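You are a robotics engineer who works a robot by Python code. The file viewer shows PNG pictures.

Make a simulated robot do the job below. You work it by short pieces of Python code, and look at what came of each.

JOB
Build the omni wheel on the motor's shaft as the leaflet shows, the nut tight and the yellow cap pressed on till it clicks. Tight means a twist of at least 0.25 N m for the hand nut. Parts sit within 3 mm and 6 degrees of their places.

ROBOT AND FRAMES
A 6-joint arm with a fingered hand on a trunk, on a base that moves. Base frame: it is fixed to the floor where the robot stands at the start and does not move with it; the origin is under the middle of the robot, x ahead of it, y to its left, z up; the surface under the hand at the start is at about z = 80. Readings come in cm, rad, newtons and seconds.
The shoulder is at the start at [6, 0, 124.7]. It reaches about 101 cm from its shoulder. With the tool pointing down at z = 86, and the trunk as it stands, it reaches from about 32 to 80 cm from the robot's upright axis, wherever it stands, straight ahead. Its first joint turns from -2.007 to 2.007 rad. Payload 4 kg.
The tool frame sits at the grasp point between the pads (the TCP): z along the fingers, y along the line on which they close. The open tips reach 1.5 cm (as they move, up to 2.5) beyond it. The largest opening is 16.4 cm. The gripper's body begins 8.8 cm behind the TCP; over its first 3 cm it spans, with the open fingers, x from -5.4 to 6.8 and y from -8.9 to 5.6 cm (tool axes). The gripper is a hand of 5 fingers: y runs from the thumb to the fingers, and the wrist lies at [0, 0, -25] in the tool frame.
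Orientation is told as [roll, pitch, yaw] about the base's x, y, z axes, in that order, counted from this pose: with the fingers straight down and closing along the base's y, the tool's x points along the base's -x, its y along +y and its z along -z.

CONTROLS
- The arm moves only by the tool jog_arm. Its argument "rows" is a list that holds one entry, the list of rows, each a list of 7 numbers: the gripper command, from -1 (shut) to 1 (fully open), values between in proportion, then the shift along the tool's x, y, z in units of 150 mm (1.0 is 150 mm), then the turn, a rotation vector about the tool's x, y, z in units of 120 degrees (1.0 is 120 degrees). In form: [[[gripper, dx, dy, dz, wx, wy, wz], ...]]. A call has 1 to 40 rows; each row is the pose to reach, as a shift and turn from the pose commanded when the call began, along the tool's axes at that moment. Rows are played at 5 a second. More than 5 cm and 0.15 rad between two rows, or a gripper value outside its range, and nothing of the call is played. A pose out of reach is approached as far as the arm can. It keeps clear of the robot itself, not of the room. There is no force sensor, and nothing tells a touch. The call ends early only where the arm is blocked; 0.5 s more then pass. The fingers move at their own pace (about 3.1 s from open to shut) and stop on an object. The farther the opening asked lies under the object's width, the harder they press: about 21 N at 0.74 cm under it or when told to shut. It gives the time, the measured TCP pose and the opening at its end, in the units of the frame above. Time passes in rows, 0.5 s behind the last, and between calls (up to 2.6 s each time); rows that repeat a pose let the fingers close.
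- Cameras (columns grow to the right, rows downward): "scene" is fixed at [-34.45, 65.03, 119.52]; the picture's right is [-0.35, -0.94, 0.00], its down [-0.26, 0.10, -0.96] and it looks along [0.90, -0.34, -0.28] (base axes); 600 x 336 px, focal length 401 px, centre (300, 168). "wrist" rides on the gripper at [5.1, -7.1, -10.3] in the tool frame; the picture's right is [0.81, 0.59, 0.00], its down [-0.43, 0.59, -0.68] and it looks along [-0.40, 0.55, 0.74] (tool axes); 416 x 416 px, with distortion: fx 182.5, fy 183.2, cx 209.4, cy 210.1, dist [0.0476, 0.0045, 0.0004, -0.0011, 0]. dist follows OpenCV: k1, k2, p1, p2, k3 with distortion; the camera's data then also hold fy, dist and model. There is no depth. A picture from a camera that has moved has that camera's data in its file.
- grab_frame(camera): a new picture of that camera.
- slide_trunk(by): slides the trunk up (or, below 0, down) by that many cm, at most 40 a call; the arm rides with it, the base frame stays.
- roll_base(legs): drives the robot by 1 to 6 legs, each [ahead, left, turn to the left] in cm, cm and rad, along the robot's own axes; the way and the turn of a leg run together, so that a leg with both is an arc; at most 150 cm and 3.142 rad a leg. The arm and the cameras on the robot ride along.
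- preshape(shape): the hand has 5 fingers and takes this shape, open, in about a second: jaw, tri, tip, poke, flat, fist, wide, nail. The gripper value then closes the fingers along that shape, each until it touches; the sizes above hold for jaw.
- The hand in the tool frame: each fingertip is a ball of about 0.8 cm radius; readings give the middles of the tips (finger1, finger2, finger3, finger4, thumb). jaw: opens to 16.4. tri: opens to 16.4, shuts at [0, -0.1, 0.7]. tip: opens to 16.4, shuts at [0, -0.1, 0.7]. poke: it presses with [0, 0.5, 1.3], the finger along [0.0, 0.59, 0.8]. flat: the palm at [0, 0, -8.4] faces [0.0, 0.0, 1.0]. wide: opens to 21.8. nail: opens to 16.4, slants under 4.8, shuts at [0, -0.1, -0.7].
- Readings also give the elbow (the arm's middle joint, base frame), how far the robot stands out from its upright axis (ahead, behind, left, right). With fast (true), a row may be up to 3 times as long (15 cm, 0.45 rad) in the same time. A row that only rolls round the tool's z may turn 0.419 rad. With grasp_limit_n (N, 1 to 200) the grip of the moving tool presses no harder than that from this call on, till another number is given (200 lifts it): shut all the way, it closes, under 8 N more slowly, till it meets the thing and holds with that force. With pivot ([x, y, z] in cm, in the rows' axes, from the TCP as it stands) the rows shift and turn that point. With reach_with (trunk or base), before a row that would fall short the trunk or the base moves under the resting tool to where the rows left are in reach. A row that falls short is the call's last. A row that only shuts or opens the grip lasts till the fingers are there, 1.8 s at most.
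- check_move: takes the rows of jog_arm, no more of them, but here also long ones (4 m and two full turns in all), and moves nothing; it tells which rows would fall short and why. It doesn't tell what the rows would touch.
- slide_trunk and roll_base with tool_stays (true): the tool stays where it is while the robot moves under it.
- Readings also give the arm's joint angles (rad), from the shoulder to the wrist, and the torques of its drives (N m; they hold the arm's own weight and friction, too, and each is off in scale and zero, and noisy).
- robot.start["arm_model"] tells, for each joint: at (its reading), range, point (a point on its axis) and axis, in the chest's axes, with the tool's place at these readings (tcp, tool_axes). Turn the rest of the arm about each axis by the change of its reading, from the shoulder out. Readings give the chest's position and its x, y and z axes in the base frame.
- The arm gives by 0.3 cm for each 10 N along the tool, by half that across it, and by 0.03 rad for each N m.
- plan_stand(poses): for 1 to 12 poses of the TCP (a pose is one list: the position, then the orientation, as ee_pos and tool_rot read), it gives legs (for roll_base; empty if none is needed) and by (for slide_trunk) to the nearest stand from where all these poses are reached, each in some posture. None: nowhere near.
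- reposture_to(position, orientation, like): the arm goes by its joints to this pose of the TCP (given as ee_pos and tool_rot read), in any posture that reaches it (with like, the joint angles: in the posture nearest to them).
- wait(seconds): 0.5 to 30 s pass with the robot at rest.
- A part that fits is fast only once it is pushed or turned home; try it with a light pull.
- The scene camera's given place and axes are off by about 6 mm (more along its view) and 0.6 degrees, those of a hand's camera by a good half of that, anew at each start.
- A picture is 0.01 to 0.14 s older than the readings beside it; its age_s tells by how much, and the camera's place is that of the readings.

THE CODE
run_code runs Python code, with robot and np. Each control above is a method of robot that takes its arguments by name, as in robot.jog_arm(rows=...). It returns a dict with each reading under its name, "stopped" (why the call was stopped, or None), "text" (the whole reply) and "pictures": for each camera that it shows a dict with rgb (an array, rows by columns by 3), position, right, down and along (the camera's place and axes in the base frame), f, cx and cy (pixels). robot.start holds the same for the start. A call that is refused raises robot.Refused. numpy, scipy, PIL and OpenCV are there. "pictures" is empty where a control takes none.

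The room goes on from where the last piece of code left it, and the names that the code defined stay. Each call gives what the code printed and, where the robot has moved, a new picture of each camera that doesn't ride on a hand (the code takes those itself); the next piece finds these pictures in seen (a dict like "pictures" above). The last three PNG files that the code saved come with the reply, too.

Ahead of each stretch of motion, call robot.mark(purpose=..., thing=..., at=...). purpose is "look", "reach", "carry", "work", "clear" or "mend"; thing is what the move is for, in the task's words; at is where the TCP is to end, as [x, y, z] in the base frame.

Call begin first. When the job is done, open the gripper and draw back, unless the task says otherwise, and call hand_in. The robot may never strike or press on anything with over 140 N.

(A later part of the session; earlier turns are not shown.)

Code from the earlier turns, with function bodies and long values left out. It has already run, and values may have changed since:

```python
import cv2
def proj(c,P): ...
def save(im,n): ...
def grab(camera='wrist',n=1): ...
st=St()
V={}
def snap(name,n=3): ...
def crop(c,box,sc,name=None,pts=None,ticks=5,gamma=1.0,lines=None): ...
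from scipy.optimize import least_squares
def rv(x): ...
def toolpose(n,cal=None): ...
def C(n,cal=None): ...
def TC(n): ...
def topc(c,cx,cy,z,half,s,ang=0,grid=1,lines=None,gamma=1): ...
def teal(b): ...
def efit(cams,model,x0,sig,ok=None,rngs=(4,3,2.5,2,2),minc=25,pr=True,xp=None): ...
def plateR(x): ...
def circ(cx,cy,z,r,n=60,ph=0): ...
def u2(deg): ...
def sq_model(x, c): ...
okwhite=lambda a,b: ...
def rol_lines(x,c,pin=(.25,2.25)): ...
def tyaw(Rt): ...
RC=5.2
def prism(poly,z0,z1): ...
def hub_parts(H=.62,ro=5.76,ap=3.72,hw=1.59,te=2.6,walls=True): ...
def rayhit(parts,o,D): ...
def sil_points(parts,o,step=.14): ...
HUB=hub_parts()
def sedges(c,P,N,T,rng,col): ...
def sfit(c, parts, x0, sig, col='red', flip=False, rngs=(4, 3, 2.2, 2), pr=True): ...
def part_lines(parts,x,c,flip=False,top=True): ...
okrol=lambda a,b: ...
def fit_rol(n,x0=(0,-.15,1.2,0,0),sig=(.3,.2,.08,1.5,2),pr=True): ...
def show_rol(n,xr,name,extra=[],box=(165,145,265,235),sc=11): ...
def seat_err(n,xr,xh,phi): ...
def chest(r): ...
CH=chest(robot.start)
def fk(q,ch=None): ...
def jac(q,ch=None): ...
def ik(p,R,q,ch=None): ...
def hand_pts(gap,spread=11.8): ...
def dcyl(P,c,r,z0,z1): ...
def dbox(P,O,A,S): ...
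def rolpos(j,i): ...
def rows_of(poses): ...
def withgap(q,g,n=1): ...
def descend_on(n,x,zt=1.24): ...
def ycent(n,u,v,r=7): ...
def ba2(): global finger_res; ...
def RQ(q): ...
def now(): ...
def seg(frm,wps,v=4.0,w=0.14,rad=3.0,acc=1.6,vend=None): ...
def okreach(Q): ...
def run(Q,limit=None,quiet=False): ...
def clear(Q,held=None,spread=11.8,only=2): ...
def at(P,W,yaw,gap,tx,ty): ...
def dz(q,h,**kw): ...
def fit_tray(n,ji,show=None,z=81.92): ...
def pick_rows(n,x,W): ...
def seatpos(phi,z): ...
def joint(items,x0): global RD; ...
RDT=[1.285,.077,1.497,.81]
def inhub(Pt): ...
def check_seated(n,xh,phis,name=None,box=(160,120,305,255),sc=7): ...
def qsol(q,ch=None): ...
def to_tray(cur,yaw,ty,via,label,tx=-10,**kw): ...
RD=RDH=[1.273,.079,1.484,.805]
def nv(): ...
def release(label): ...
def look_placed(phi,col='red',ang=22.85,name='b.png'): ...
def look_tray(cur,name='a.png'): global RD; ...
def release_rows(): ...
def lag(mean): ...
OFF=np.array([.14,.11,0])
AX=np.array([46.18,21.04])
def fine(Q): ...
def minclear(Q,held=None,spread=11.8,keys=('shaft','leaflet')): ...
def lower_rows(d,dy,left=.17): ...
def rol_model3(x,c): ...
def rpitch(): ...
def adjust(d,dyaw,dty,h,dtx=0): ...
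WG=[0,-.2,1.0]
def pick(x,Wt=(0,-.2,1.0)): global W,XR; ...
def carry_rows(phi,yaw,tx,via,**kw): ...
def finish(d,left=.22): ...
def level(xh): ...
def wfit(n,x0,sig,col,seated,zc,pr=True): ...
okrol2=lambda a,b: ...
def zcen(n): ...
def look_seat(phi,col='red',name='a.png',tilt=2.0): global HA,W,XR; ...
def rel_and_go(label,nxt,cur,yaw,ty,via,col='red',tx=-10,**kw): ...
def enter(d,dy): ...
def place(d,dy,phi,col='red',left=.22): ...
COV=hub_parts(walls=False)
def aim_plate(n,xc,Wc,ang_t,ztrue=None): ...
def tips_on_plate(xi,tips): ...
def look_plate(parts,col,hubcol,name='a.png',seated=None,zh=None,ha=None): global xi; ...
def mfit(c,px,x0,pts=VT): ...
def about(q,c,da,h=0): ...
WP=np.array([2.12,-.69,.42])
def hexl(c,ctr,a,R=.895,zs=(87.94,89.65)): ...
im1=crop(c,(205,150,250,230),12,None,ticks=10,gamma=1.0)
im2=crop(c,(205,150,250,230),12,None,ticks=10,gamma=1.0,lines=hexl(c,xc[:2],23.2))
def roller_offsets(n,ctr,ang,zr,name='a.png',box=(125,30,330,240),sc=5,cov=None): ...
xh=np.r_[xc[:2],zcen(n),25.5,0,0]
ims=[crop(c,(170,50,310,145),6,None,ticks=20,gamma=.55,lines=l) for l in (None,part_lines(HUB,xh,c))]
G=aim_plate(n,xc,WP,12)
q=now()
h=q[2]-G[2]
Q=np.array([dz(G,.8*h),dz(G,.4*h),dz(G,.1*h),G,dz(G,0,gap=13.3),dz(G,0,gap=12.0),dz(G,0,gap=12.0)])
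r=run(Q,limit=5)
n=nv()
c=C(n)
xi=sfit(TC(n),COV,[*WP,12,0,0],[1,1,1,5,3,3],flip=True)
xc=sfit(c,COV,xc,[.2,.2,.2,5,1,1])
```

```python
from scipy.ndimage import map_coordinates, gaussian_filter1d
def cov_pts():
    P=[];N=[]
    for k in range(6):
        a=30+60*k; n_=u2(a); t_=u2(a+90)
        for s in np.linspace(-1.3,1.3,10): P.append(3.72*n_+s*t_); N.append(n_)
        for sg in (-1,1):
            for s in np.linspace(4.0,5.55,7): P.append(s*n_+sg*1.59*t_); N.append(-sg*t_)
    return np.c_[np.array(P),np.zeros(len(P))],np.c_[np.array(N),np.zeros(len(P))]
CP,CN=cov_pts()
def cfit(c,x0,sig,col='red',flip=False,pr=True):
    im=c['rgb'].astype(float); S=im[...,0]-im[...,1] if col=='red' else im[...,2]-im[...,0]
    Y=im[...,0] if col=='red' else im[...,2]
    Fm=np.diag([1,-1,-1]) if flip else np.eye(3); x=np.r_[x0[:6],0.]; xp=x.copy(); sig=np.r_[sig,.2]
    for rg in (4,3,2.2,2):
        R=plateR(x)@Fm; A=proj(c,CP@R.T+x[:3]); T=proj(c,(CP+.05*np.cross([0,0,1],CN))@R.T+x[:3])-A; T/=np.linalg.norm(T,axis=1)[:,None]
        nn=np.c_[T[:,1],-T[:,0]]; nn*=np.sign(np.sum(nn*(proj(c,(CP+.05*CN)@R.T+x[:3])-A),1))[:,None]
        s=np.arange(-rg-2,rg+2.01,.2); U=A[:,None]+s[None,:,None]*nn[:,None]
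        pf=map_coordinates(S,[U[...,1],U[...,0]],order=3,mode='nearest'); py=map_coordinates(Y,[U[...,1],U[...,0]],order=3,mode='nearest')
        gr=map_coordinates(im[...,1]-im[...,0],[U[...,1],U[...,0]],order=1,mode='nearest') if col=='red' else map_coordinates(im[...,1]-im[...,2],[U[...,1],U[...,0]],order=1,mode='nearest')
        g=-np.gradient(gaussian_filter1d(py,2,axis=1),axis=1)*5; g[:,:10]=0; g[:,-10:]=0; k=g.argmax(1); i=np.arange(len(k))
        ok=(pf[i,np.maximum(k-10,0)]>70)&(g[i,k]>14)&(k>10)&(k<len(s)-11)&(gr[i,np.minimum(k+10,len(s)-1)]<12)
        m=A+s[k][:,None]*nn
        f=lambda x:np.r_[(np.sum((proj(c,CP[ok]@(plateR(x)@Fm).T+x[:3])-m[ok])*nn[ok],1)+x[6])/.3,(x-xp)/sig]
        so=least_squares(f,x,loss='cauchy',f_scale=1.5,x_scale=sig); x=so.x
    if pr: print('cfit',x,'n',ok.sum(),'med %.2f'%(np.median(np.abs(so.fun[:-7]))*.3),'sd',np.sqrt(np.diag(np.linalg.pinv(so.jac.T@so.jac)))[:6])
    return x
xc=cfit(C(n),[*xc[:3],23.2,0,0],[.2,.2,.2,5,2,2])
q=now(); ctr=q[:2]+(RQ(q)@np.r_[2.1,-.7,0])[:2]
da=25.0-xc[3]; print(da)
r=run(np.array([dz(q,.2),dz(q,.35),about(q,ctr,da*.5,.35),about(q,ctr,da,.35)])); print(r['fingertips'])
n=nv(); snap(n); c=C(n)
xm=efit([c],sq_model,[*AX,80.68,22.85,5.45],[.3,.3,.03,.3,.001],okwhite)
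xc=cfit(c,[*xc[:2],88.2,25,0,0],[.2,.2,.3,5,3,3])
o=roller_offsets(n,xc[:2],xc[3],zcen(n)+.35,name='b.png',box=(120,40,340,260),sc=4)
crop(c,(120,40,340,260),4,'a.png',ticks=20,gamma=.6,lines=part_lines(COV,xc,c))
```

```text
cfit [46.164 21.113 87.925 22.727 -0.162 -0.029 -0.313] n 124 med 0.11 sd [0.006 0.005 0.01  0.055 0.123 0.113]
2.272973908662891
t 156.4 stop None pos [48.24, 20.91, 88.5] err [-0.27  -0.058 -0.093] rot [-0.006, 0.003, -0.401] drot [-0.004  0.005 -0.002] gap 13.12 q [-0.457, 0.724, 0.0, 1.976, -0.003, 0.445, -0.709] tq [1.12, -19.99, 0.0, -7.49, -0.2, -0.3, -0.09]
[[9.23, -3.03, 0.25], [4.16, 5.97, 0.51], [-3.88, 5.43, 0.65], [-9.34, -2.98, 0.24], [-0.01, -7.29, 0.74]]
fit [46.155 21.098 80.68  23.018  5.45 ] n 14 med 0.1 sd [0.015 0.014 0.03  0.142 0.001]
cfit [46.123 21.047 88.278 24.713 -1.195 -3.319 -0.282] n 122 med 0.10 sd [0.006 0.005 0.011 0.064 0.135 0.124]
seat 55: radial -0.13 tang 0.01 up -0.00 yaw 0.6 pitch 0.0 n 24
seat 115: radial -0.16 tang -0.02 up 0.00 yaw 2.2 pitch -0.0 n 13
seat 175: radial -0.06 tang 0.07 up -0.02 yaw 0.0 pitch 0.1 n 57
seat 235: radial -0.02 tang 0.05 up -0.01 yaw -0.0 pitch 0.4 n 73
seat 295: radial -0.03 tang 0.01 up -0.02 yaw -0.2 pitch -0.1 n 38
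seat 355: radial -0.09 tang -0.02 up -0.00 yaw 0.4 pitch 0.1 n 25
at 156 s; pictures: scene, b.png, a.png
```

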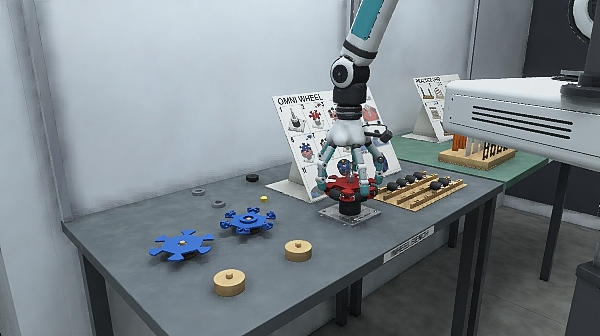

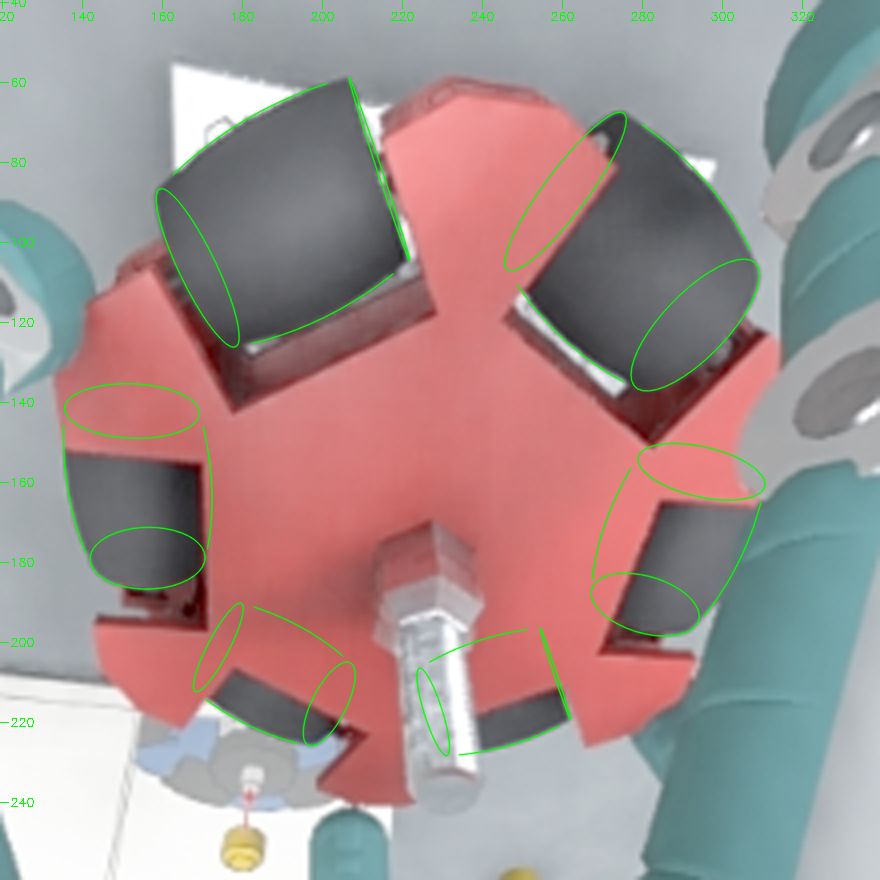

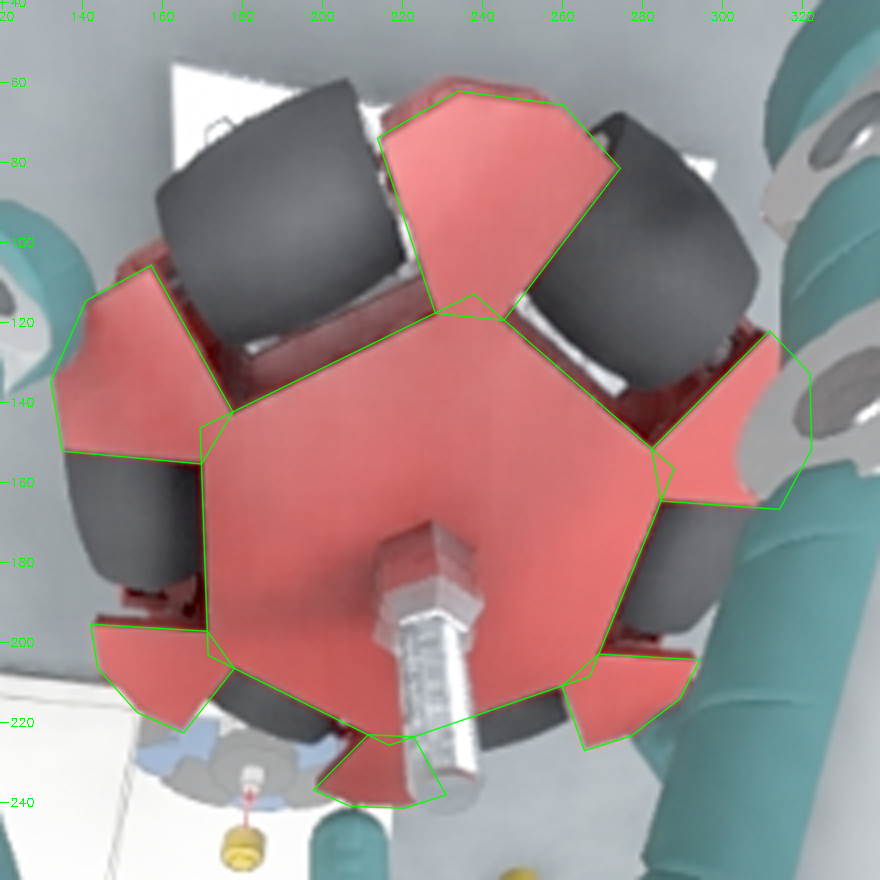

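```python
q=now(); robot.mark(purpose='carry',thing='red cover',at=list(dz(q,-.85)[:3]))
q[:2]+=[.02,0]
r=run(np.array([dz(q,-.2),dz(q,-.45),dz(q,-.7),dz(q,-.9)])); print(r['fingertips'])
n=nv(); snap(n); c=C(n)
xc=cfit(c,[*xc[:2],87.5,24.7,0,0],[.2,.2,.3,5,3,3])
crop(c,(120,40,340,260),4,'a.png',ticks=20,gamma=.6,lines=part_lines(COV,xc,c))
V['s']=grab('scene',3); crop(C('s'),(300,140,400,225),10,'c.png',gamma=.7,ticks=20)
```

```text
t 157.5 stop None pos [48.32, 20.83, 87.82] err [-0.21  -0.138  0.127] rot [-0.006, 0.003, -0.401] drot [-0.004  0.005 -0.002] gap 13.24 q [-0.456, 0.742, 0.0, 1.97, -0.003, 0.431, -0.71] tq [0.77, -20.22, 0.14, -6.76, -0.29, -0.12, 0.0]
[[9.23, -3.03, 0.25], [4.16, 5.97, 0.51], [-3.88, 5.43, 0.65], [-9.34, -2.98, 0.24], [0.01, -7.12, 0.7]]
cfit [46.122 21.051 87.718 24.683 -0.855  1.006 -0.303] n 123 med 0.11 sd [0.006 0.005 0.01  0.065 0.124 0.112]
at 157 s; pictures: scene, a.png, c.png
```

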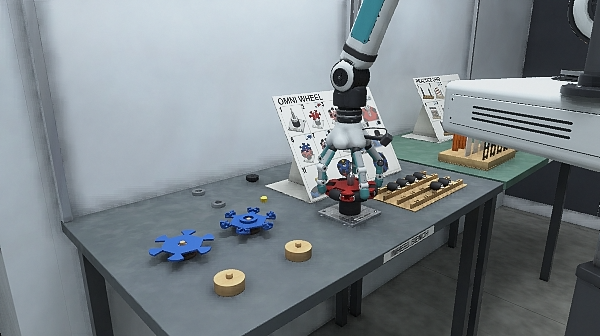

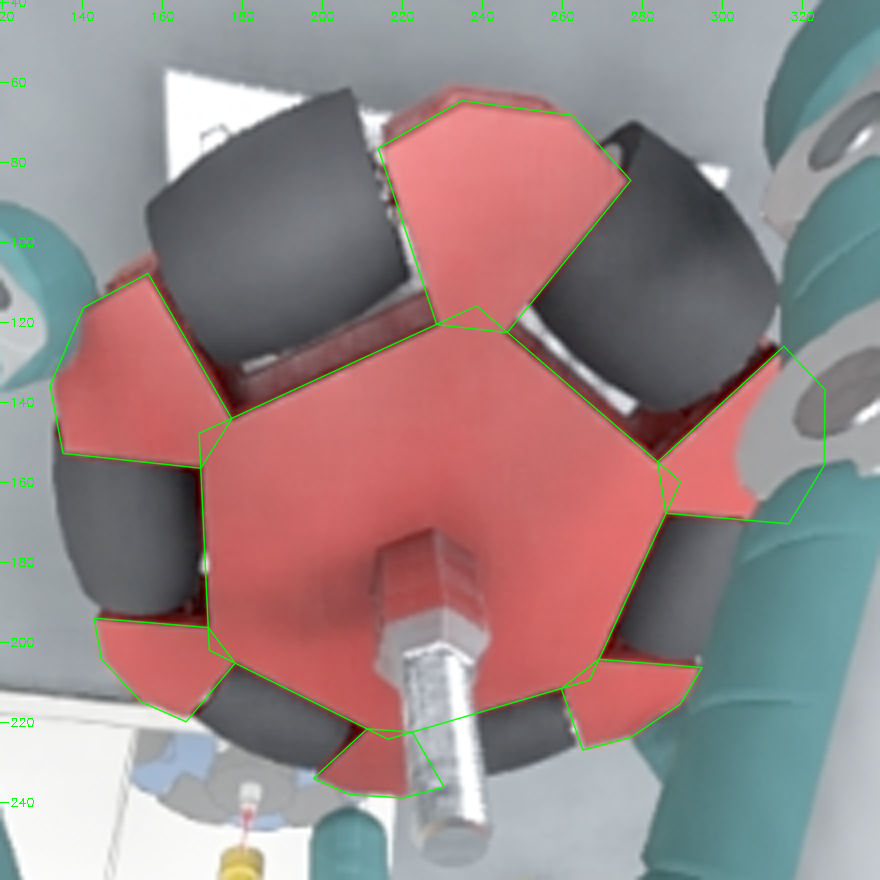

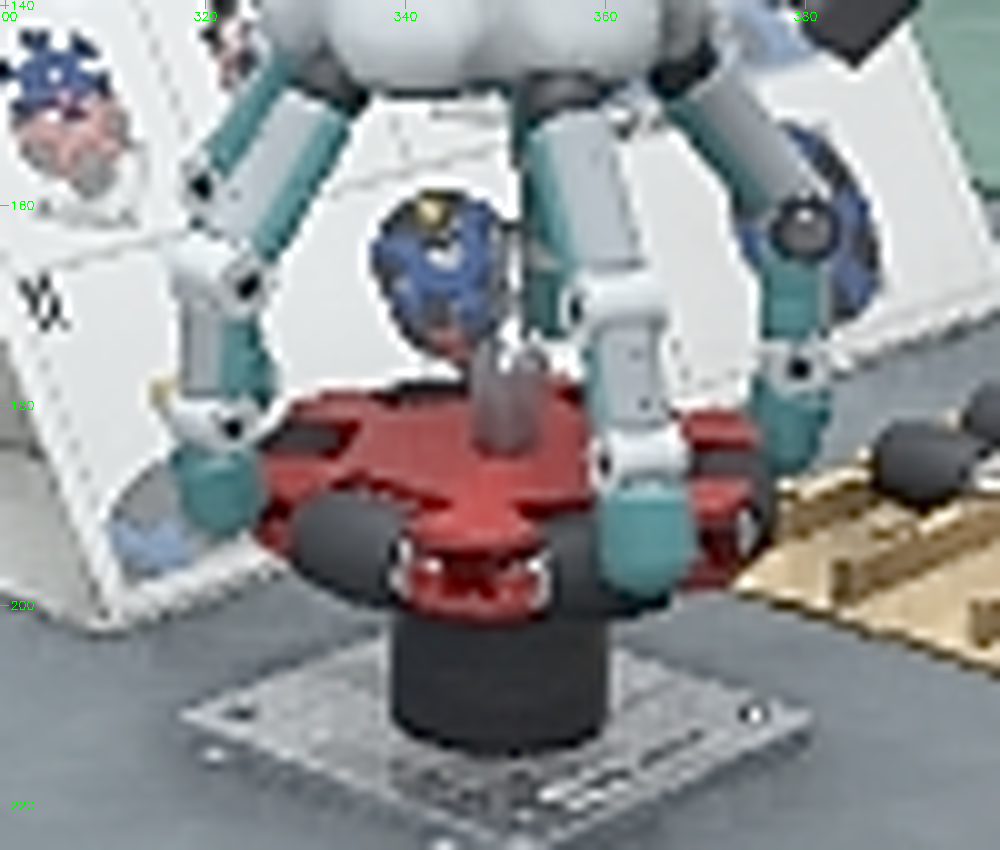

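```python
q=now()
r=run(np.array([dz(q,-.15),dz(q,-.3),dz(q,-.3,gap=13.2),dz(q,-.3,gap=14.0)])); print(r['fingertips'])
n=nv(); snap(n); c=C(n)
xc=cfit(c,[*xc[:2],87.1,24.7,0,0],[.2,.2,.3,5,3,3])
crop(c,(120,40,340,260),4,'a.png',ticks=20,gamma=.6,lines=part_lines(COV,xc,c))
V['s']=grab('scene',3); crop(C('s'),(300,140,400,225),10,'c.png',gamma=.7,ticks=20)
```

```text
t 159.3 stop None pos [48.41, 20.78, 87.5] err [-0.12  -0.188  0.107] rot [-0.006, 0.003, -0.401] drot [-0.004  0.005 -0.002] gap 14.14 q [-0.456, 0.749, 0.0, 1.967, -0.003, 0.429, -0.709] tq [0.31, -19.53, 0.16, -6.51, -0.1, 0.12, -0.06]
[[10.96, -3.49, -0.7], [4.46, 6.32, 0.58], [-4.57, 6.28, 0.69], [-10.79, -3.47, -0.61], [0.01, -7.78, 0.65]]
cfit [46.04  21.027 87.111 24.542 -0.234 -0.122 -0.422] n 104 med 0.18 sd [0.007 0.007 0.015 0.086 0.181 0.158]
at 159 s; pictures: scene, a.png, c.png
```

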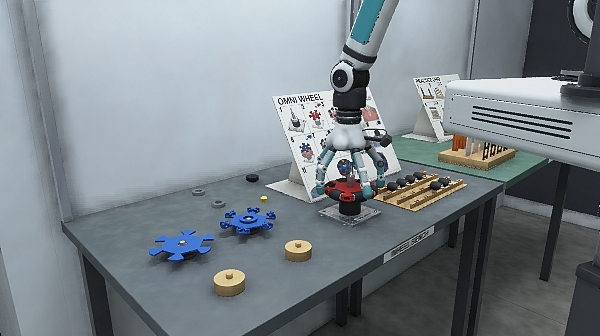

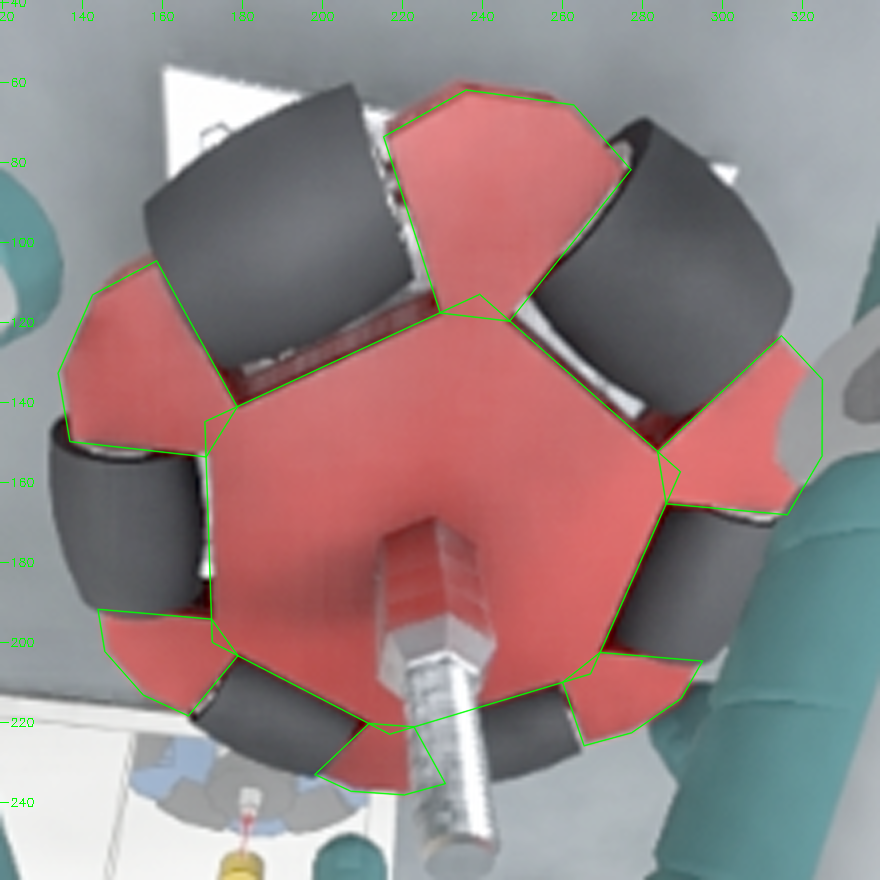

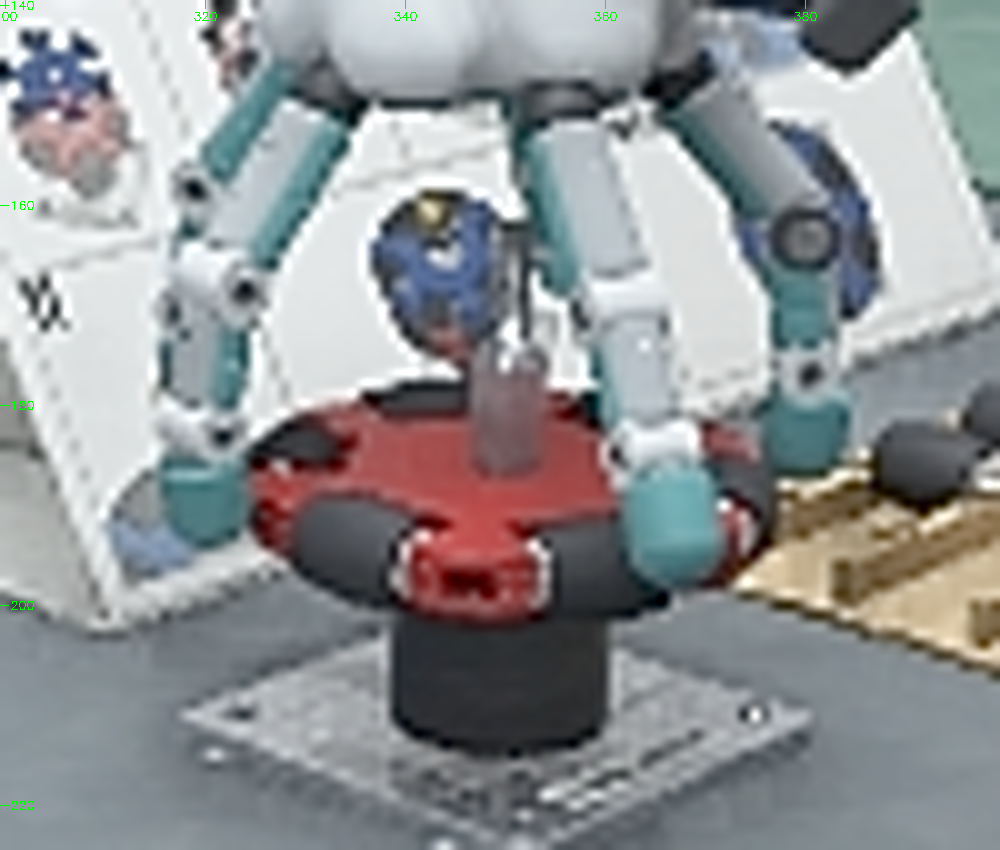

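```python
ZC1=xc[2]; print(CH, chest(st.r)); print(robot.start['arm_model'])
print({k:st.r[k] for k in st.r if k not in ('text','pictures')})
```

```text
(array([  0.23,   0.18, 124.74]), array([[ 1.   , -0.   ,  0.001],
       [-0.   ,  1.   ,  0.001],
       [-0.001, -0.001,  1.   ]])) (array([  0.28,   0.19, 124.58]), array([[ 1.   , -0.   ,  0.001],
       [-0.   ,  1.   ,  0.002],
       [-0.001, -0.002,  1.   ]]))
{'at': [-0.15446, 0.06685, 0.0, 2.12389, -0.00017, 0.95103, -1.41633], 'range': [[-1.95477, 1.95477], [-0.31416, 2.70526], [0.0, 0.0], [0.03491, 2.56563], [-2.86234, 2.86234], [-1.41372, 1.41372], [-3.00197, 3.00197]], 'point': [[5.9, -0.12, -9.96], [5.89, -0.13, 0.04], [6.58, -0.03, 10.6], [12.03, 0.79, 34.98], [24.67, 2.76, 30.65], [46.79, 6.22, 14.7], [46.8, 6.23, 7.7]], 'axis': [[0.0009, 0.001, -1.0], [-0.1538, 0.9881, 0.0009], [0.0, 0.0, 0.0], [-0.1538, 0.9881, 0.0009], [0.8047, 0.1258, -0.5802], [-0.1539, 0.9881, 0.0008], [0.0008, 0.0009, -1.0]], 'slides': [False, False, False, False, False, False, False], 'tcp': [46.81, 6.24, -10.3], 'tool_axes': [[-1.0, 0.0, -0.0008], [0.0, 1.0, 0.0009], [0.0008, 0.0009, -1.0]]}
{'stopped': None, 'time_s': 159.3, 'ee_pos': [48.41, 20.78, 87.5], 'tool_rot': [-0.006, 0.003, -0.401], 'finger_gap': 14.14, 'shape': 'tri', 'fingertips': [[10.96, -3.49, -0.7], [4.46, 6.32, 0.58], [-4.57, 6.28, 0.69], [-10.79, -3.47, -0.61], [0.01, -7.78, 0.65]], 'joint angles': [-0.456, 0.749, 0.0, 1.967, -0.003, 0.429, -0.709], 'joint torques': [0.31, -19.53, 0.16, -6.51, -0.1, 0.12, -0.06], 'elbow': [29.97, 11.91, 147.7], "joints allow a turn about the tool's z of": [3.665, -2.269], 'trunk travel left (down, up)': [-77.5, 21.5], 'robot x, y, heading': [-0.3, 0.03, 0.002], 'stands out': [58.3, 30.8, 30.8, 30.8], 'chest position': [0.28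, 0.19, 124.58], 'chest axes': [[1.0, 0.0, -0.0015], [0.0, 1.0, -0.0018], [0.0015, 0.0018, 1.0]]}
at 159 s; pictures: none, as the robot has not moved
```

```python
def qs(q,ch):
    az=np.arctan2(q[1]-ch[0][1],q[0]-6-ch[0][0]); d=np.hypot(q[1]-ch[0][1],q[0]-6-ch[0][0])
    best=None
    for g1,g3,g4 in ((.7,2.0,.45),(1.0,1.3,.8),(1.3,.7,1.1),(.6,2.3,.25)):
        g=np.array([-az,g1,g3,0,g4,az-np.radians(q[3])-np.pi/2]); q0=np.array(q,float)
        try:
            for f in np.linspace(0,1,5):
                q0[5:7]=np.array(q[5:7])*f; g=ik(q0[:3],RQ(q0),g,ch)
        except Exception: continue
        if np.linalg.norm(fk(g,ch)[0]-q[:3])<.01 and 0<g[2]<2.7 and abs(g[0]+az)<.5: return g
    return np.full(6,np.nan)
P={'nut':[80.5,37.8,81.7,0,5,0,0],'ring2':[74.42,53.51,81.7,0,5,0,0],'ring1':[63.55,49.89,81.7,0,5,0,0],'shaft89':[46.2,21,89,0,5,0,0],'shaft96':[46.2,21,97,0,5,0,0],'bhub':[46.45,46.1,83,0,5,0,0],'bcov':[40.28,60.8,83,0,5,0,0]}
for (bx,by,tz) in ((7.5,22.5,0),(4,22.5,0),(2,22.5,-8),(0,22.5,-12),(4,22.5,-10),(0,28,-10),(4,30,-5)):
    ch=(CH[0]+[bx,by,tz],CH[1]); print(bx,by,tz)
    print('  ',{k:np.round(qs(np.array(v,float),ch)[[1,2,4]],2).tolist() for k,v in P.items()})
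    out=[]
    for ph,yaw in ((22.85,-247.15),(82.85,-187.15),(142.85,-127.15),(202.85,-67.15),(262.85,-7.15),(322.85,52.85)):
        q=at(np.r_[AX+RC*u2(ph),88.7],[0,-.27,.95],yaw,1.7,-13,0); out.append(np.round(qs(q,ch)[[2,3,4,5]],2).tolist())
    print('  ',out)
```

```text
7.5 22.5 0
   {'nut': [1.32, 0.95, 0.87], 'ring2': [1.31, 0.97, 0.86], 'ring1': [1.04, 1.55, 0.55], 'shaft89': [0.54, 2.42, 0.18], 'shaft96': [0.27, 2.47, 0.4], 'bhub': [0.8, 2.13, 0.22], 'bcov': [0.86, 1.93, 0.34]}
   [[2.12, -0.13, 0.59, 2.93], [2.34, -0.59, 0.38, 2.53], [2.64, -2.18, 0.21, 3.04], [2.67, 2.5, 0.22, -3.13], [2.39, 0.72, 0.34, -2.51], [2.14, 0.19, 0.57, -2.85]]
4 22.5 0
   {'nut': [1.47, 0.65, 1.02], 'ring2': [1.43, 0.72, 0.99], 'ring1': [1.1, 1.41, 0.62], 'shaft89': [0.58, 2.32, 0.25], 'shaft96': [0.33, 2.36, 0.44], 'bhub': [0.83, 2.04, 0.28], 'bcov': [0.89, 1.87, 0.39]}
   [[2.01, -0.12, 0.65, 2.91], [2.24, -0.53, 0.43, 2.43], [2.55, -1.9, 0.18, 2.72], [2.58, 2.29, 0.17, -2.9], [2.3, 0.64, 0.38, -2.39], [2.03, 0.18, 0.63, -2.82]]
2 22.5 -8
   {'nut': [1.39, 0.6, 1.16], 'ring2': [1.34, 0.69, 1.11], 'ring1': [0.97, 1.42, 0.75], 'shaft89': [0.37, 2.3, 0.47], 'shaft96': [0.16, 2.3, 0.68], 'bhub': [0.64, 2.06, 0.44], 'bcov': [0.72, 1.89, 0.53]}
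   [[1.98, -0.1, 0.83, 2.88], [2.23, -0.37, 0.62, 2.24], [2.54, -0.66, 0.27, 1.45], [2.58, 0.64, 0.21, -1.21], [2.28, 0.42, 0.57, -2.13], [2.0, 0.14, 0.81, -2.77]]
0 22.5 -12
   {'nut': [nan, nan, nan], 'ring2': [1.38, 0.51, 1.25], 'ring1': [0.94, 1.36, 0.85], 'shaft89': [0.3, 2.24, 0.6], 'shaft96': [0.13, 2.21, 0.8], 'bhub': [0.57, 2.02, 0.55], 'bcov': [0.65, 1.87, 0.63]}
   [[1.91, -0.09, 0.94, 2.86], [2.17, -0.32, 0.73, 2.17], [2.49, -0.44, 0.4, 1.2], [2.52, 0.38, 0.34, -0.93], [2.23, 0.36, 0.68, -2.04], [1.94, 0.13, 0.92, -2.75]]
4 22.5 -10
   {'nut': [1.24, 0.83, 1.07], 'ring2': [1.21, 0.88, 1.05], 'ring1': [0.89, 1.51, 0.74], 'shaft89': [0.28, 2.37, 0.5], 'shaft96': [0.07, 2.35, 0.72], 'bhub': [0.56, 2.13, 0.46], 'bcov': [0.65, 1.95, 0.55]}
   [[2.05, -0.1, 0.84, 2.88], [2.29, -0.36, 0.64, 2.24], [2.6, -0.57, 0.31, 1.36], [2.64, 0.53, 0.26, -1.11], [2.34, 0.4, 0.59, -2.13], [2.07, 0.14, 0.82, -2.77]]
0 28 -10
   {'nut': [1.43, 0.47, 1.25], 'ring2': [1.28, 0.75, 1.11], 'ring1': [0.92, 1.45, 0.77], 'shaft89': [0.36, 2.23, 0.55], 'shaft96': [0.18, 2.21, 0.75], 'bhub': [0.57, 2.1, 0.47], 'bcov': [0.63, 1.99, 0.52]}
   [[1.91, -0.13, 0.89, 2.78], [2.19, -0.37, 0.65, 2.09], [2.5, -0.47, 0.3, 1.07], [2.48, 0.5, 0.33, -1.21], [2.16, 0.35, 0.68, -2.16], [1.9, 0.11, 0.9, -2.84]]
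4 30 -5
   {'nut': [1.29, 0.87, 0.99], 'ring2': [1.21, 1.03, 0.9], 'ring1': [0.93, 1.6, 0.61], 'shaft89': [0.44, 2.32, 0.38], 'shaft96': [0.22, 2.33, 0.59], 'bhub': [0.65, 2.2, 0.29], 'bcov': [0.69, 2.1, 0.35]}
   [[2.03, -0.16, 0.73, 2.77], [2.31, -0.5, 0.48, 2.2], [2.6, -1.17, 0.13, 1.71], [2.55, 0.97, 0.21, -1.81], [2.24, 0.41, 0.55, -2.32], [2.0, 0.1, 0.76, -2.91]]
at 159 s; pictures: none, as the robot has not moved
```

```python
for (bx,by,tz) in ((0,15,0),(-2,15,0),(-3,17,0),(-4,18,0)):
    ch=(CH[0]+[bx,by,tz],CH[1]); print(bx,by,tz)
    print('  ',{k:np.round(qs(np.array(v,float),ch)[[1,2,4]],2).tolist() for k,v in P.items()})
    out=[]
    for ph,yaw in ((22.85,-247.15),(82.85,-187.15),(142.85,-127.15),(202.85,-67.15),(262.85,-7.15),(322.85,52.85)):
        q=at(np.r_[AX+RC*u2(ph),88.7],[0,-.27,.95],yaw,1.7,-13,0); out.append(np.round(qs(q,ch)[[2,3,4,5]],2).tolist())
    print('  ',out)
    out=[]
    for cur,yaw,ty in (((1,1),-157.4,5.5),((1,2),-157.4,5.5),((0,3),-157.4,0),((0,4),22.6,0),((1,4),22.6,-5.5),((1,3),22.6,-5.5)):
        q=at(rolpos(*cur),WG,yaw,3.3,-10,ty); out.append(np.round(qs(q,ch)[[2,3,4,5]],2).tolist())
    print('  ',out)
```

```text
0 15 0
   {'nut': [nan, nan, nan], 'ring2': [nan, nan, nan], 'ring1': [1.28, 1.04, 0.82], 'shaft89': [0.63, 2.19, 0.33], 'shaft96': [0.41, 2.23, 0.5], 'bhub': [0.92, 1.79, 0.43], 'bcov': [1.02, 1.56, 0.57]}
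   [[1.84, -0.06, 0.75, 3.0], [2.05, -0.39, 0.55, 2.42], [2.38, -1.14, 0.21, 2.14], [2.48, 2.35, 0.1, -2.68], [2.23, 0.66, 0.37, -2.19], [1.92, 0.22, 0.67, -2.68]]
   [[1.95, -0.57, 0.17, 1.53], [1.86, -0.38, 0.21, 1.26], [1.9, -0.48, 0.26, 1.21], [1.51, 0.15, 0.73, -2.66], [1.37, 0.27, 0.76, -2.67], [1.52, 0.31, 0.67, -2.66]]
-2 15 0
   {'nut': [nan, nan, nan], 'ring2': [nan, nan, nan], 'ring1': [1.33, 0.93, 0.88], 'shaft89': [0.65, 2.13, 0.36], 'shaft96': [0.45, 2.17, 0.53], 'bhub': [0.94, 1.73, 0.47], 'bcov': [1.04, 1.5, 0.6]}
   [[1.77, -0.06, 0.79, 2.99], [1.99, -0.37, 0.58, 2.39], [2.33, -1.01, 0.23, 2.0], [2.43, 2.02, 0.08, -2.35], [2.17, 0.61, 0.4, -2.13], [1.85, 0.21, 0.71, -2.67]]
   [[1.89, -0.47, 0.2, 1.43], [1.8, -0.33, 0.25, 1.21], [1.83, -0.43, 0.29, 1.17], [1.44, 0.14, 0.77, -2.64], [1.28, 0.26, 0.8, -2.64], [1.45, 0.29, 0.7, -2.63]]
-3 17 0
   {'nut': [nan, nan, nan], 'ring2': [nan, nan, nan], 'ring1': [1.33, 0.94, 0.88], 'shaft89': [0.66, 2.1, 0.38], 'shaft96': [0.46, 2.14, 0.54], 'bhub': [0.94, 1.74, 0.46], 'bcov': [1.02, 1.54, 0.58]}
   [[1.74, -0.08, 0.8, 2.96], [1.98, -0.38, 0.58, 2.35], [2.32, -1.02, 0.22, 1.94], [2.4, 1.73, 0.09, -2.12], [2.13, 0.57, 0.43, -2.13], [1.81, 0.19, 0.73, -2.69]]
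   [[1.84, -0.39, 0.23, 1.31], [1.74, -0.27, 0.27, 1.12], [1.77, -0.38, 0.32, 1.09], [1.35, 0.13, 0.82, -2.65], [1.19, 0.24, 0.85, -2.64], [1.37, 0.28, 0.75, -2.63]]
-4 18 0
   {'nut': [nan, nan, nan], 'ring2': [nan, nan, nan], 'ring1': [1.34, 0.91, 0.89], 'shaft89': [0.68, 2.07, 0.39], 'shaft96': [0.48, 2.11, 0.55], 'bhub': [0.94, 1.73, 0.47], 'bcov': [1.02, 1.55, 0.57]}
   [[1.71, -0.08, 0.81, 2.94], [1.96, -0.38, 0.58, 2.32], [2.3, -0.98, 0.22, 1.87], [2.37, 1.49, 0.09, -1.91], [2.09, 0.54, 0.45, -2.12], [1.78, 0.18, 0.76, -2.7]]
   [[1.8, -0.34, 0.25, 1.25], [1.7, -0.24, 0.3, 1.08], [1.73, -0.35, 0.35, 1.05], [1.29, 0.13, 0.86, -2.64], [1.11, 0.24, 0.89, -2.63], [1.3, 0.26, 0.79, -2.62]]
at 159 s; pictures: none, as the robot has not moved
```

```python
for (bx,by,tz) in ((-4,18,0),(-3,26,0),(-5,24,0)):
    ch=(CH[0]+[bx,by,tz],CH[1]); print(bx,by,tz,'ring1',np.round(qs(np.array(P['ring1'],float),ch),2))
    for ph,yaw,tys in ((22.85,-247.15,(0,5.5)),(82.85,-187.15,(0,5.5)),(142.85,-127.15,(0,5.5)),(202.85,-67.15,(0,-5.5)),(262.85,-7.15,(0,-5.5)),(322.85,52.85,(0,-5.5))):
        print('  ',ph,[np.round(qs(at(np.r_[AX+RC*u2(ph),88.8],[0,-.27,.95],yaw,1.7,tx,ty),ch)[[2,3,4,5]],2).tolist() for ty in tys for tx in (-10,-13)])
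s=C('s'); save(cv2.resize(s['rgb'],None,fx=2,fy=2,interpolation=cv2.INTER_CUBIC),'a.png')
```

```text
-4 18 0 ring1 [-0.48  1.34  0.91 -0.    0.89 -1.09]
   22.85 [[1.76, -0.07, 0.74, 2.93], [1.71, -0.08, 0.81, 2.94], [1.78, -0.2, 0.72, 3.07], [1.73, -0.2, 0.79, 3.07]]
   82.85 [[1.98, -0.32, 0.54, 2.24], [1.96, -0.38, 0.59, 2.32], [2.06, -0.49, 0.44, 2.42], [2.04, -0.55, 0.49, 2.5]]
   142.85 [[2.28, -0.67, 0.22, 1.53], [2.3, -0.97, 0.22, 1.86], [2.33, -0.82, 0.09, 1.65], [2.35, -1.52, 0.11, 2.36]]
   202.85 [[2.34, 0.69, 0.11, -1.1], [2.37, 1.47, 0.09, -1.89], [2.37, -0.82, 0.04, 0.47], [2.4, 0.21, -0.05, -0.56]]
   262.85 [[2.1, 0.43, 0.43, -1.99], [2.09, 0.54, 0.45, -2.12], [2.18, 0.63, 0.3, -2.18], [2.17, 0.76, 0.34, -2.33]]
   322.85 [[1.82, 0.15, 0.69, -2.67], [1.78, 0.18, 0.76, -2.7], [1.87, 0.3, 0.63, -2.83], [1.82, 0.31, 0.7, -2.84]]
-3 26 0 ring1 [-0.38  1.21  1.17 -0.    0.76 -1.19]
   22.85 [[1.81, -0.11, 0.71, 2.81], [1.77, -0.13, 0.78, 2.83], [1.85, -0.25, 0.67, 2.96], [1.8, -0.26, 0.74, 2.97]]
   82.85 [[2.06, -0.38, 0.48, 2.14], [2.05, -0.46, 0.51, 2.24], [2.14, -0.57, 0.36, 2.33], [2.13, -0.66, 0.41, 2.44]]
   142.85 [[2.34, -0.78, 0.15, 1.43], [2.36, -1.25, 0.15, 1.93], [2.38, -0.79, 0.03, 1.39], [2.41, -14.83, 0.07, 15.45]]
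   202.85 [[2.34, 0.78, 0.15, -1.41], [2.37, 1.29, 0.15, -1.94], [2.38, 0.68, 0.02, -1.25], [nan, nan, nan, nan]]
   262.85 [[2.07, 0.39, 0.47, -2.12], [2.06, 0.47, 0.5, -2.23], [2.15, 0.58, 0.35, -2.32], [2.13, 0.67, 0.4, -2.43]]
   322.85 [[1.82, 0.12, 0.7, -2.79], [1.77, 0.14, 0.77, -2.82], [1.85, 0.26, 0.66, -2.95], [1.81, 0.26, 0.73, -2.96]]
-5 24 0 ring1 [-0.39  1.29  1.02 -0.    0.84 -1.18]
   22.85 [[1.74, -0.1, 0.75, 2.83], [1.69, -0.11, 0.82, 2.85], [1.77, -0.23, 0.71, 2.98], [1.72, -0.23, 0.78, 2.98]]
   82.85 [[1.99, -0.34, 0.52, 2.14], [1.98, -0.42, 0.56, 2.23], [2.07, -0.51, 0.4, 2.31], [2.05, -0.59, 0.45, 2.41]]
   142.85 [[2.27, -0.65, 0.19, 1.35], [2.3, -1.02, 0.18, 1.75], [2.32, -0.51, 0.07, 1.16], [2.35, -1.65, 0.07, 2.33]]
   202.85 [[2.29, 0.65, 0.16, -1.21], [2.32, 1.14, 0.14, -1.72], [2.33, 0.05, 0.05, -0.56], [nan, nan, nan, nan]]
   262.85 [[2.03, 0.38, 0.48, -2.06], [2.02, 0.47, 0.51, -2.16], [2.1, 0.55, 0.36, -2.23], [2.1, 0.65, 0.4, -2.35]]
   322.85 [[1.76, 0.12, 0.73, -2.75], [1.71, 0.14, 0.8, -2.78], [1.8, 0.26, 0.68, -2.9], [1.75, 0.27, 0.75, -2.91]]
at 159 s; pictures: a.png
```

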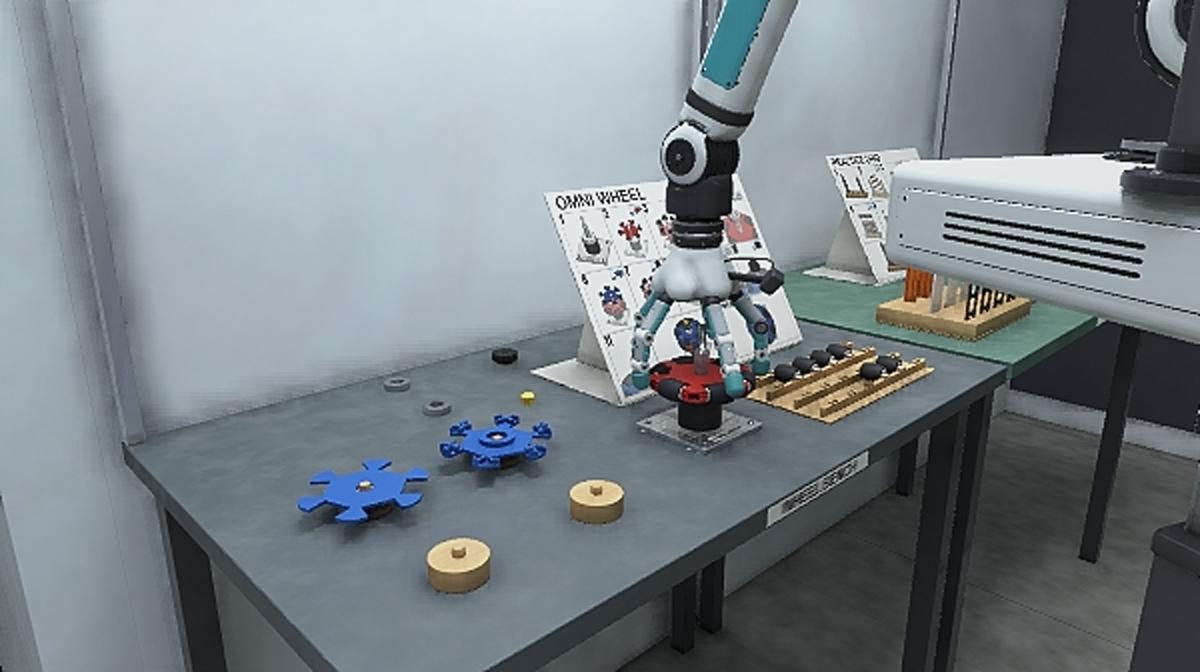

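```python
q=now(); robot.mark(purpose='clear',thing='red cover',at=[48.6,23,99])
Q=seg(q,[dz(q,3.5),np.r_[49.2,23.5,99.5,-32,8,0,0]],rad=[2.5],acc=1.3); 
for a in Q: a[4]=14.0 if a[2]<90.3 else (8 if a[2]<96.5 else 5.8)
print(Q,minclear(Q))
r=run(Q)
n0=nv(); snap(n0)
robot.mark(purpose='reach',thing='first grey ring',at=[63.55,49.89,81.7])
r=robot.roll_base(legs=[[0,25,0]]); print(r['text'])
```

```text
[[ 48.53   20.968  88.302 -22.832  14.      0.      0.   ]
 [ 48.555  21.061  90.506 -23.172   8.      0.      0.   ]
 [ 48.765  21.855  93.91  -26.045   8.      0.      0.   ]
 [ 49.007  22.769  97.015 -29.353   5.8     0.      0.   ]
 [ 49.152  23.317  98.879 -31.338   5.8     0.      0.   ]
 [ 49.2    23.5    99.5   -32.      5.8     0.      0.   ]] {'shaft': 1.44, 'leaflet': 3.87}
t 161.1 stop None pos [49.12, 23.28, 99.55] err [-0.08 -0.22  0.05] rot [-0.001, 0.002, -0.56] drot [ 0.     0.002 -0.001] gap 6.41 q [-0.492, 0.503, 0.0, 1.962, 0.0, 0.679, -0.52] tq [0.67, -18.58, 0.09, -8.43, -0.02, 0.04, -0.08]
time_s: 163.5
ee_pos: [49.04, 48.15, 99.48]
tool_rot: [-0.003, 0.002, -0.56]
finger_gap: 5.74
shape: tri
fingertips: [[11.27, -3.69, -1.22], [2.08, 2.88, 0.74], [-2.26, 3.06, 0.71], [-11.0, -3.49, -0.81], [0.04, -3.72, 0.73]]
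joint angles: [-0.492, 0.503, 0.0, 1.962, 0.0, 0.679, -0.52]
joint torques: [0.8, -18.55, 0.09, -8.33, -0.06, 0.05, -0.08]
elbow: [24.24, 34.7, 153.63]
trunk travel left (down, up): [-77.5, 21.5]
robot x, y, heading: [-0.1, 24.74, 0.005]
stands out: [57.9, 30.8, 30.9, 30.8]
chest position: [0.18, 25.39, 124.63]
chest axes: [[1.0, -0.0002, -0.0013], [0.0002, 1.0, -0.002], [0.0013, 0.002, 1.0]]
at 163 s; pictures: scene
```

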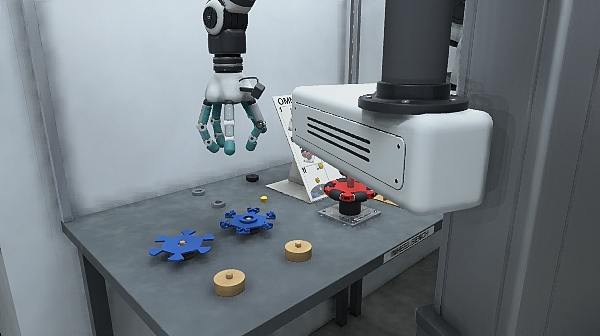

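```python
r_prev=st.r; rb=r
p0=(toolpose(n0,dict(v={}))[0]+np.array(r_prev['ee_pos']))/2
st.r=rb; n=nv(); snap(n)
p1=(toolpose(n,dict(v={}))[0]+np.array(rb['ee_pos']))/2
print(p0,p1,p1-p0,toolpose(n0,dict(v={}))[0],toolpose(n,dict(v={}))[0])
st.p=st.p+np.r_[(p1-p0)[:2],0]; CH=(CH[0]+np.r_[(p1-p0)[:2],0],CH[1]); V[n]['cp']=st.p.copy()
c=C(n); save(cv2.resize(c['rgb'],None,fx=2.5,fy=2.5,interpolation=cv2.INTER_CUBIC),'a.png')
save(topc(c,63.55,49.89,80.91,4,80,gamma=.8),'b.png')
save(topc(C(n0),46.2,21.04,87.1,8,50,gamma=.7),'c.png')
xb=sfit(c,HUB,[46.45,46.1,82.35,34,0,0],[.5,.5,.3,5,2,2],col='blue')
```

```text
[49.207 23.292 99.561] [49.147 48.324 99.526] [-0.059 25.031 -0.035] [49.293 23.305 99.572] [49.255 48.498 99.572]
sfit [46.578 46.226 82.058 34.932  0.346  0.111 -0.253] n 150 med 0.156 sd [0.013 0.008 0.051 0.089 0.505 0.526]
at 163 s; pictures: a.png, b.png, c.png
```

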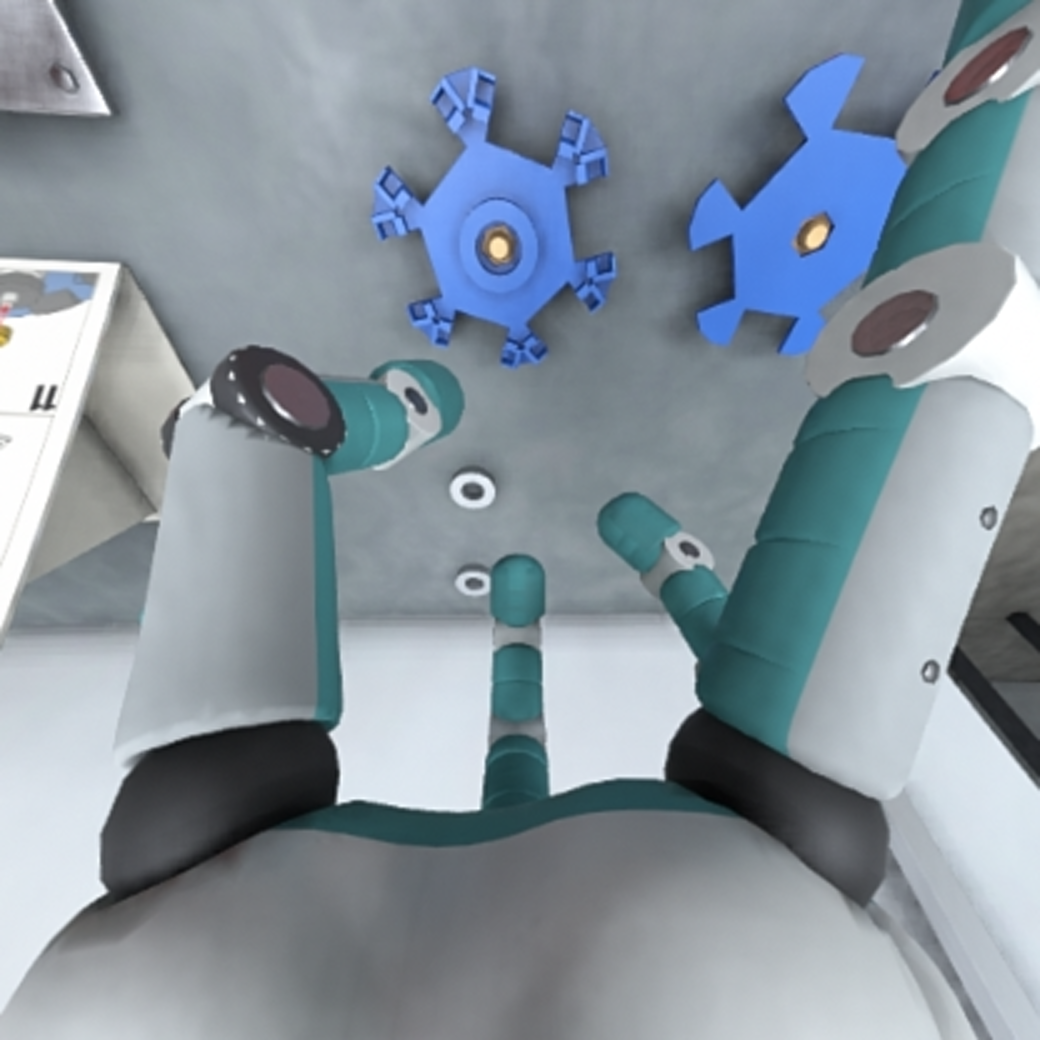

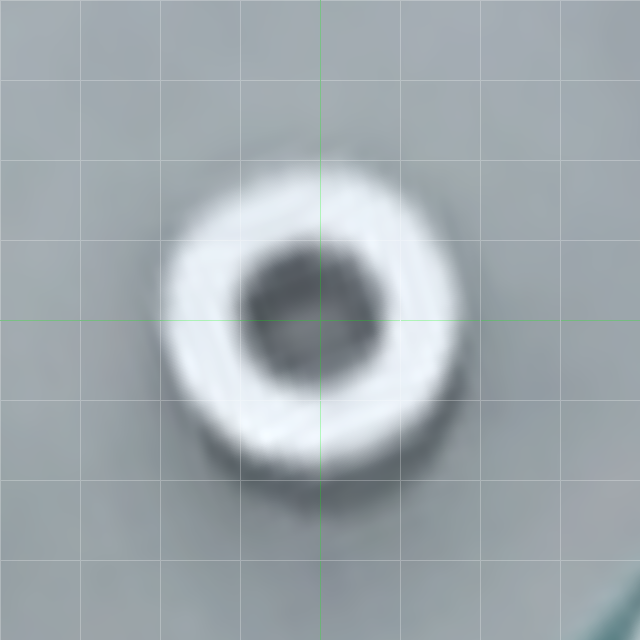

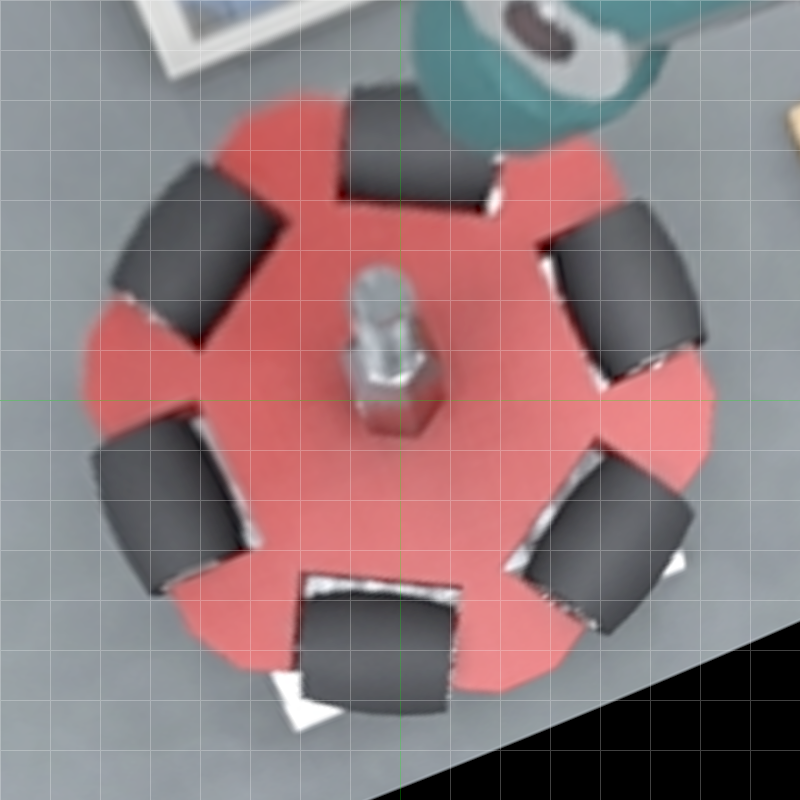

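```python
G=np.r_[63.6+OFF[0],50.0+OFF[1],81.75,-50,5.0,0,0]
Q=seg(now(),[dz(G,8),dz(G,2.8)],rad=[4],acc=1.3,vend=1); Q[:,4]=5.0; clear(Q,only=2.5); print(len(Q))
r=run(Q)
n=nv(); snap(n); c=C(n)
def ring_model(x,c):   # x,y,z top, R outer, R inner, tiltx, tilty
    R=rv(np.radians([x[5],x[6],0])); a=np.radians(np.arange(0,360,7.5)); U=np.c_[np.cos(a),np.sin(a),0*a]; T=np.c_[-np.sin(a),np.cos(a),0*a]
    P=np.r_[U*x[3],U[::2]*x[4]]@R.T+x[:3]; return P,np.r_[U,-U[::2]]@R.T,np.r_[T,T[::2]]@R.T
okring=lambda a,b:(a.min(1)>b.max(1)+8)&~teal(b)&~teal(a)
xr=efit([c],ring_model,[63.6,50,80.91,1.88,.95,0,0],[.5,.5,.02,.2,.2,.01,.01],okring)
crop(c,(140,130,280,260),7,'a.png',ticks=20,lines=[proj(c,circ(*xr[:3],xr[3])),proj(c,circ(*xr[:3],xr[4])),proj(c,circ(*xr[:2],79.95,xr[3]))])
crop(c,(140,130,280,260),7,'b.png',ticks=20)
```

```text
9
t 165.6 stop None pos [63.7, 49.78, 84.59] err [-0.04 -0.33  0.04] rot [-0.007, -0.003, -0.871] drot [-0.007  0.003  0.002] gap 4.98 q [-0.407, 1.086, 0.0, 1.335, -0.005, 0.723, -0.29] tq [0.0, -25.24, 0.1, -9.08, -0.1, 0.03, -0.03]
fit [63.6  50.   80.91  1.88  0.95  0.    0.  ] n 0 med None sd [0.5  0.5  0.02 0.2  0.2  0.01 0.01]
at 166 s; pictures: scene, a.png, b.png
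```

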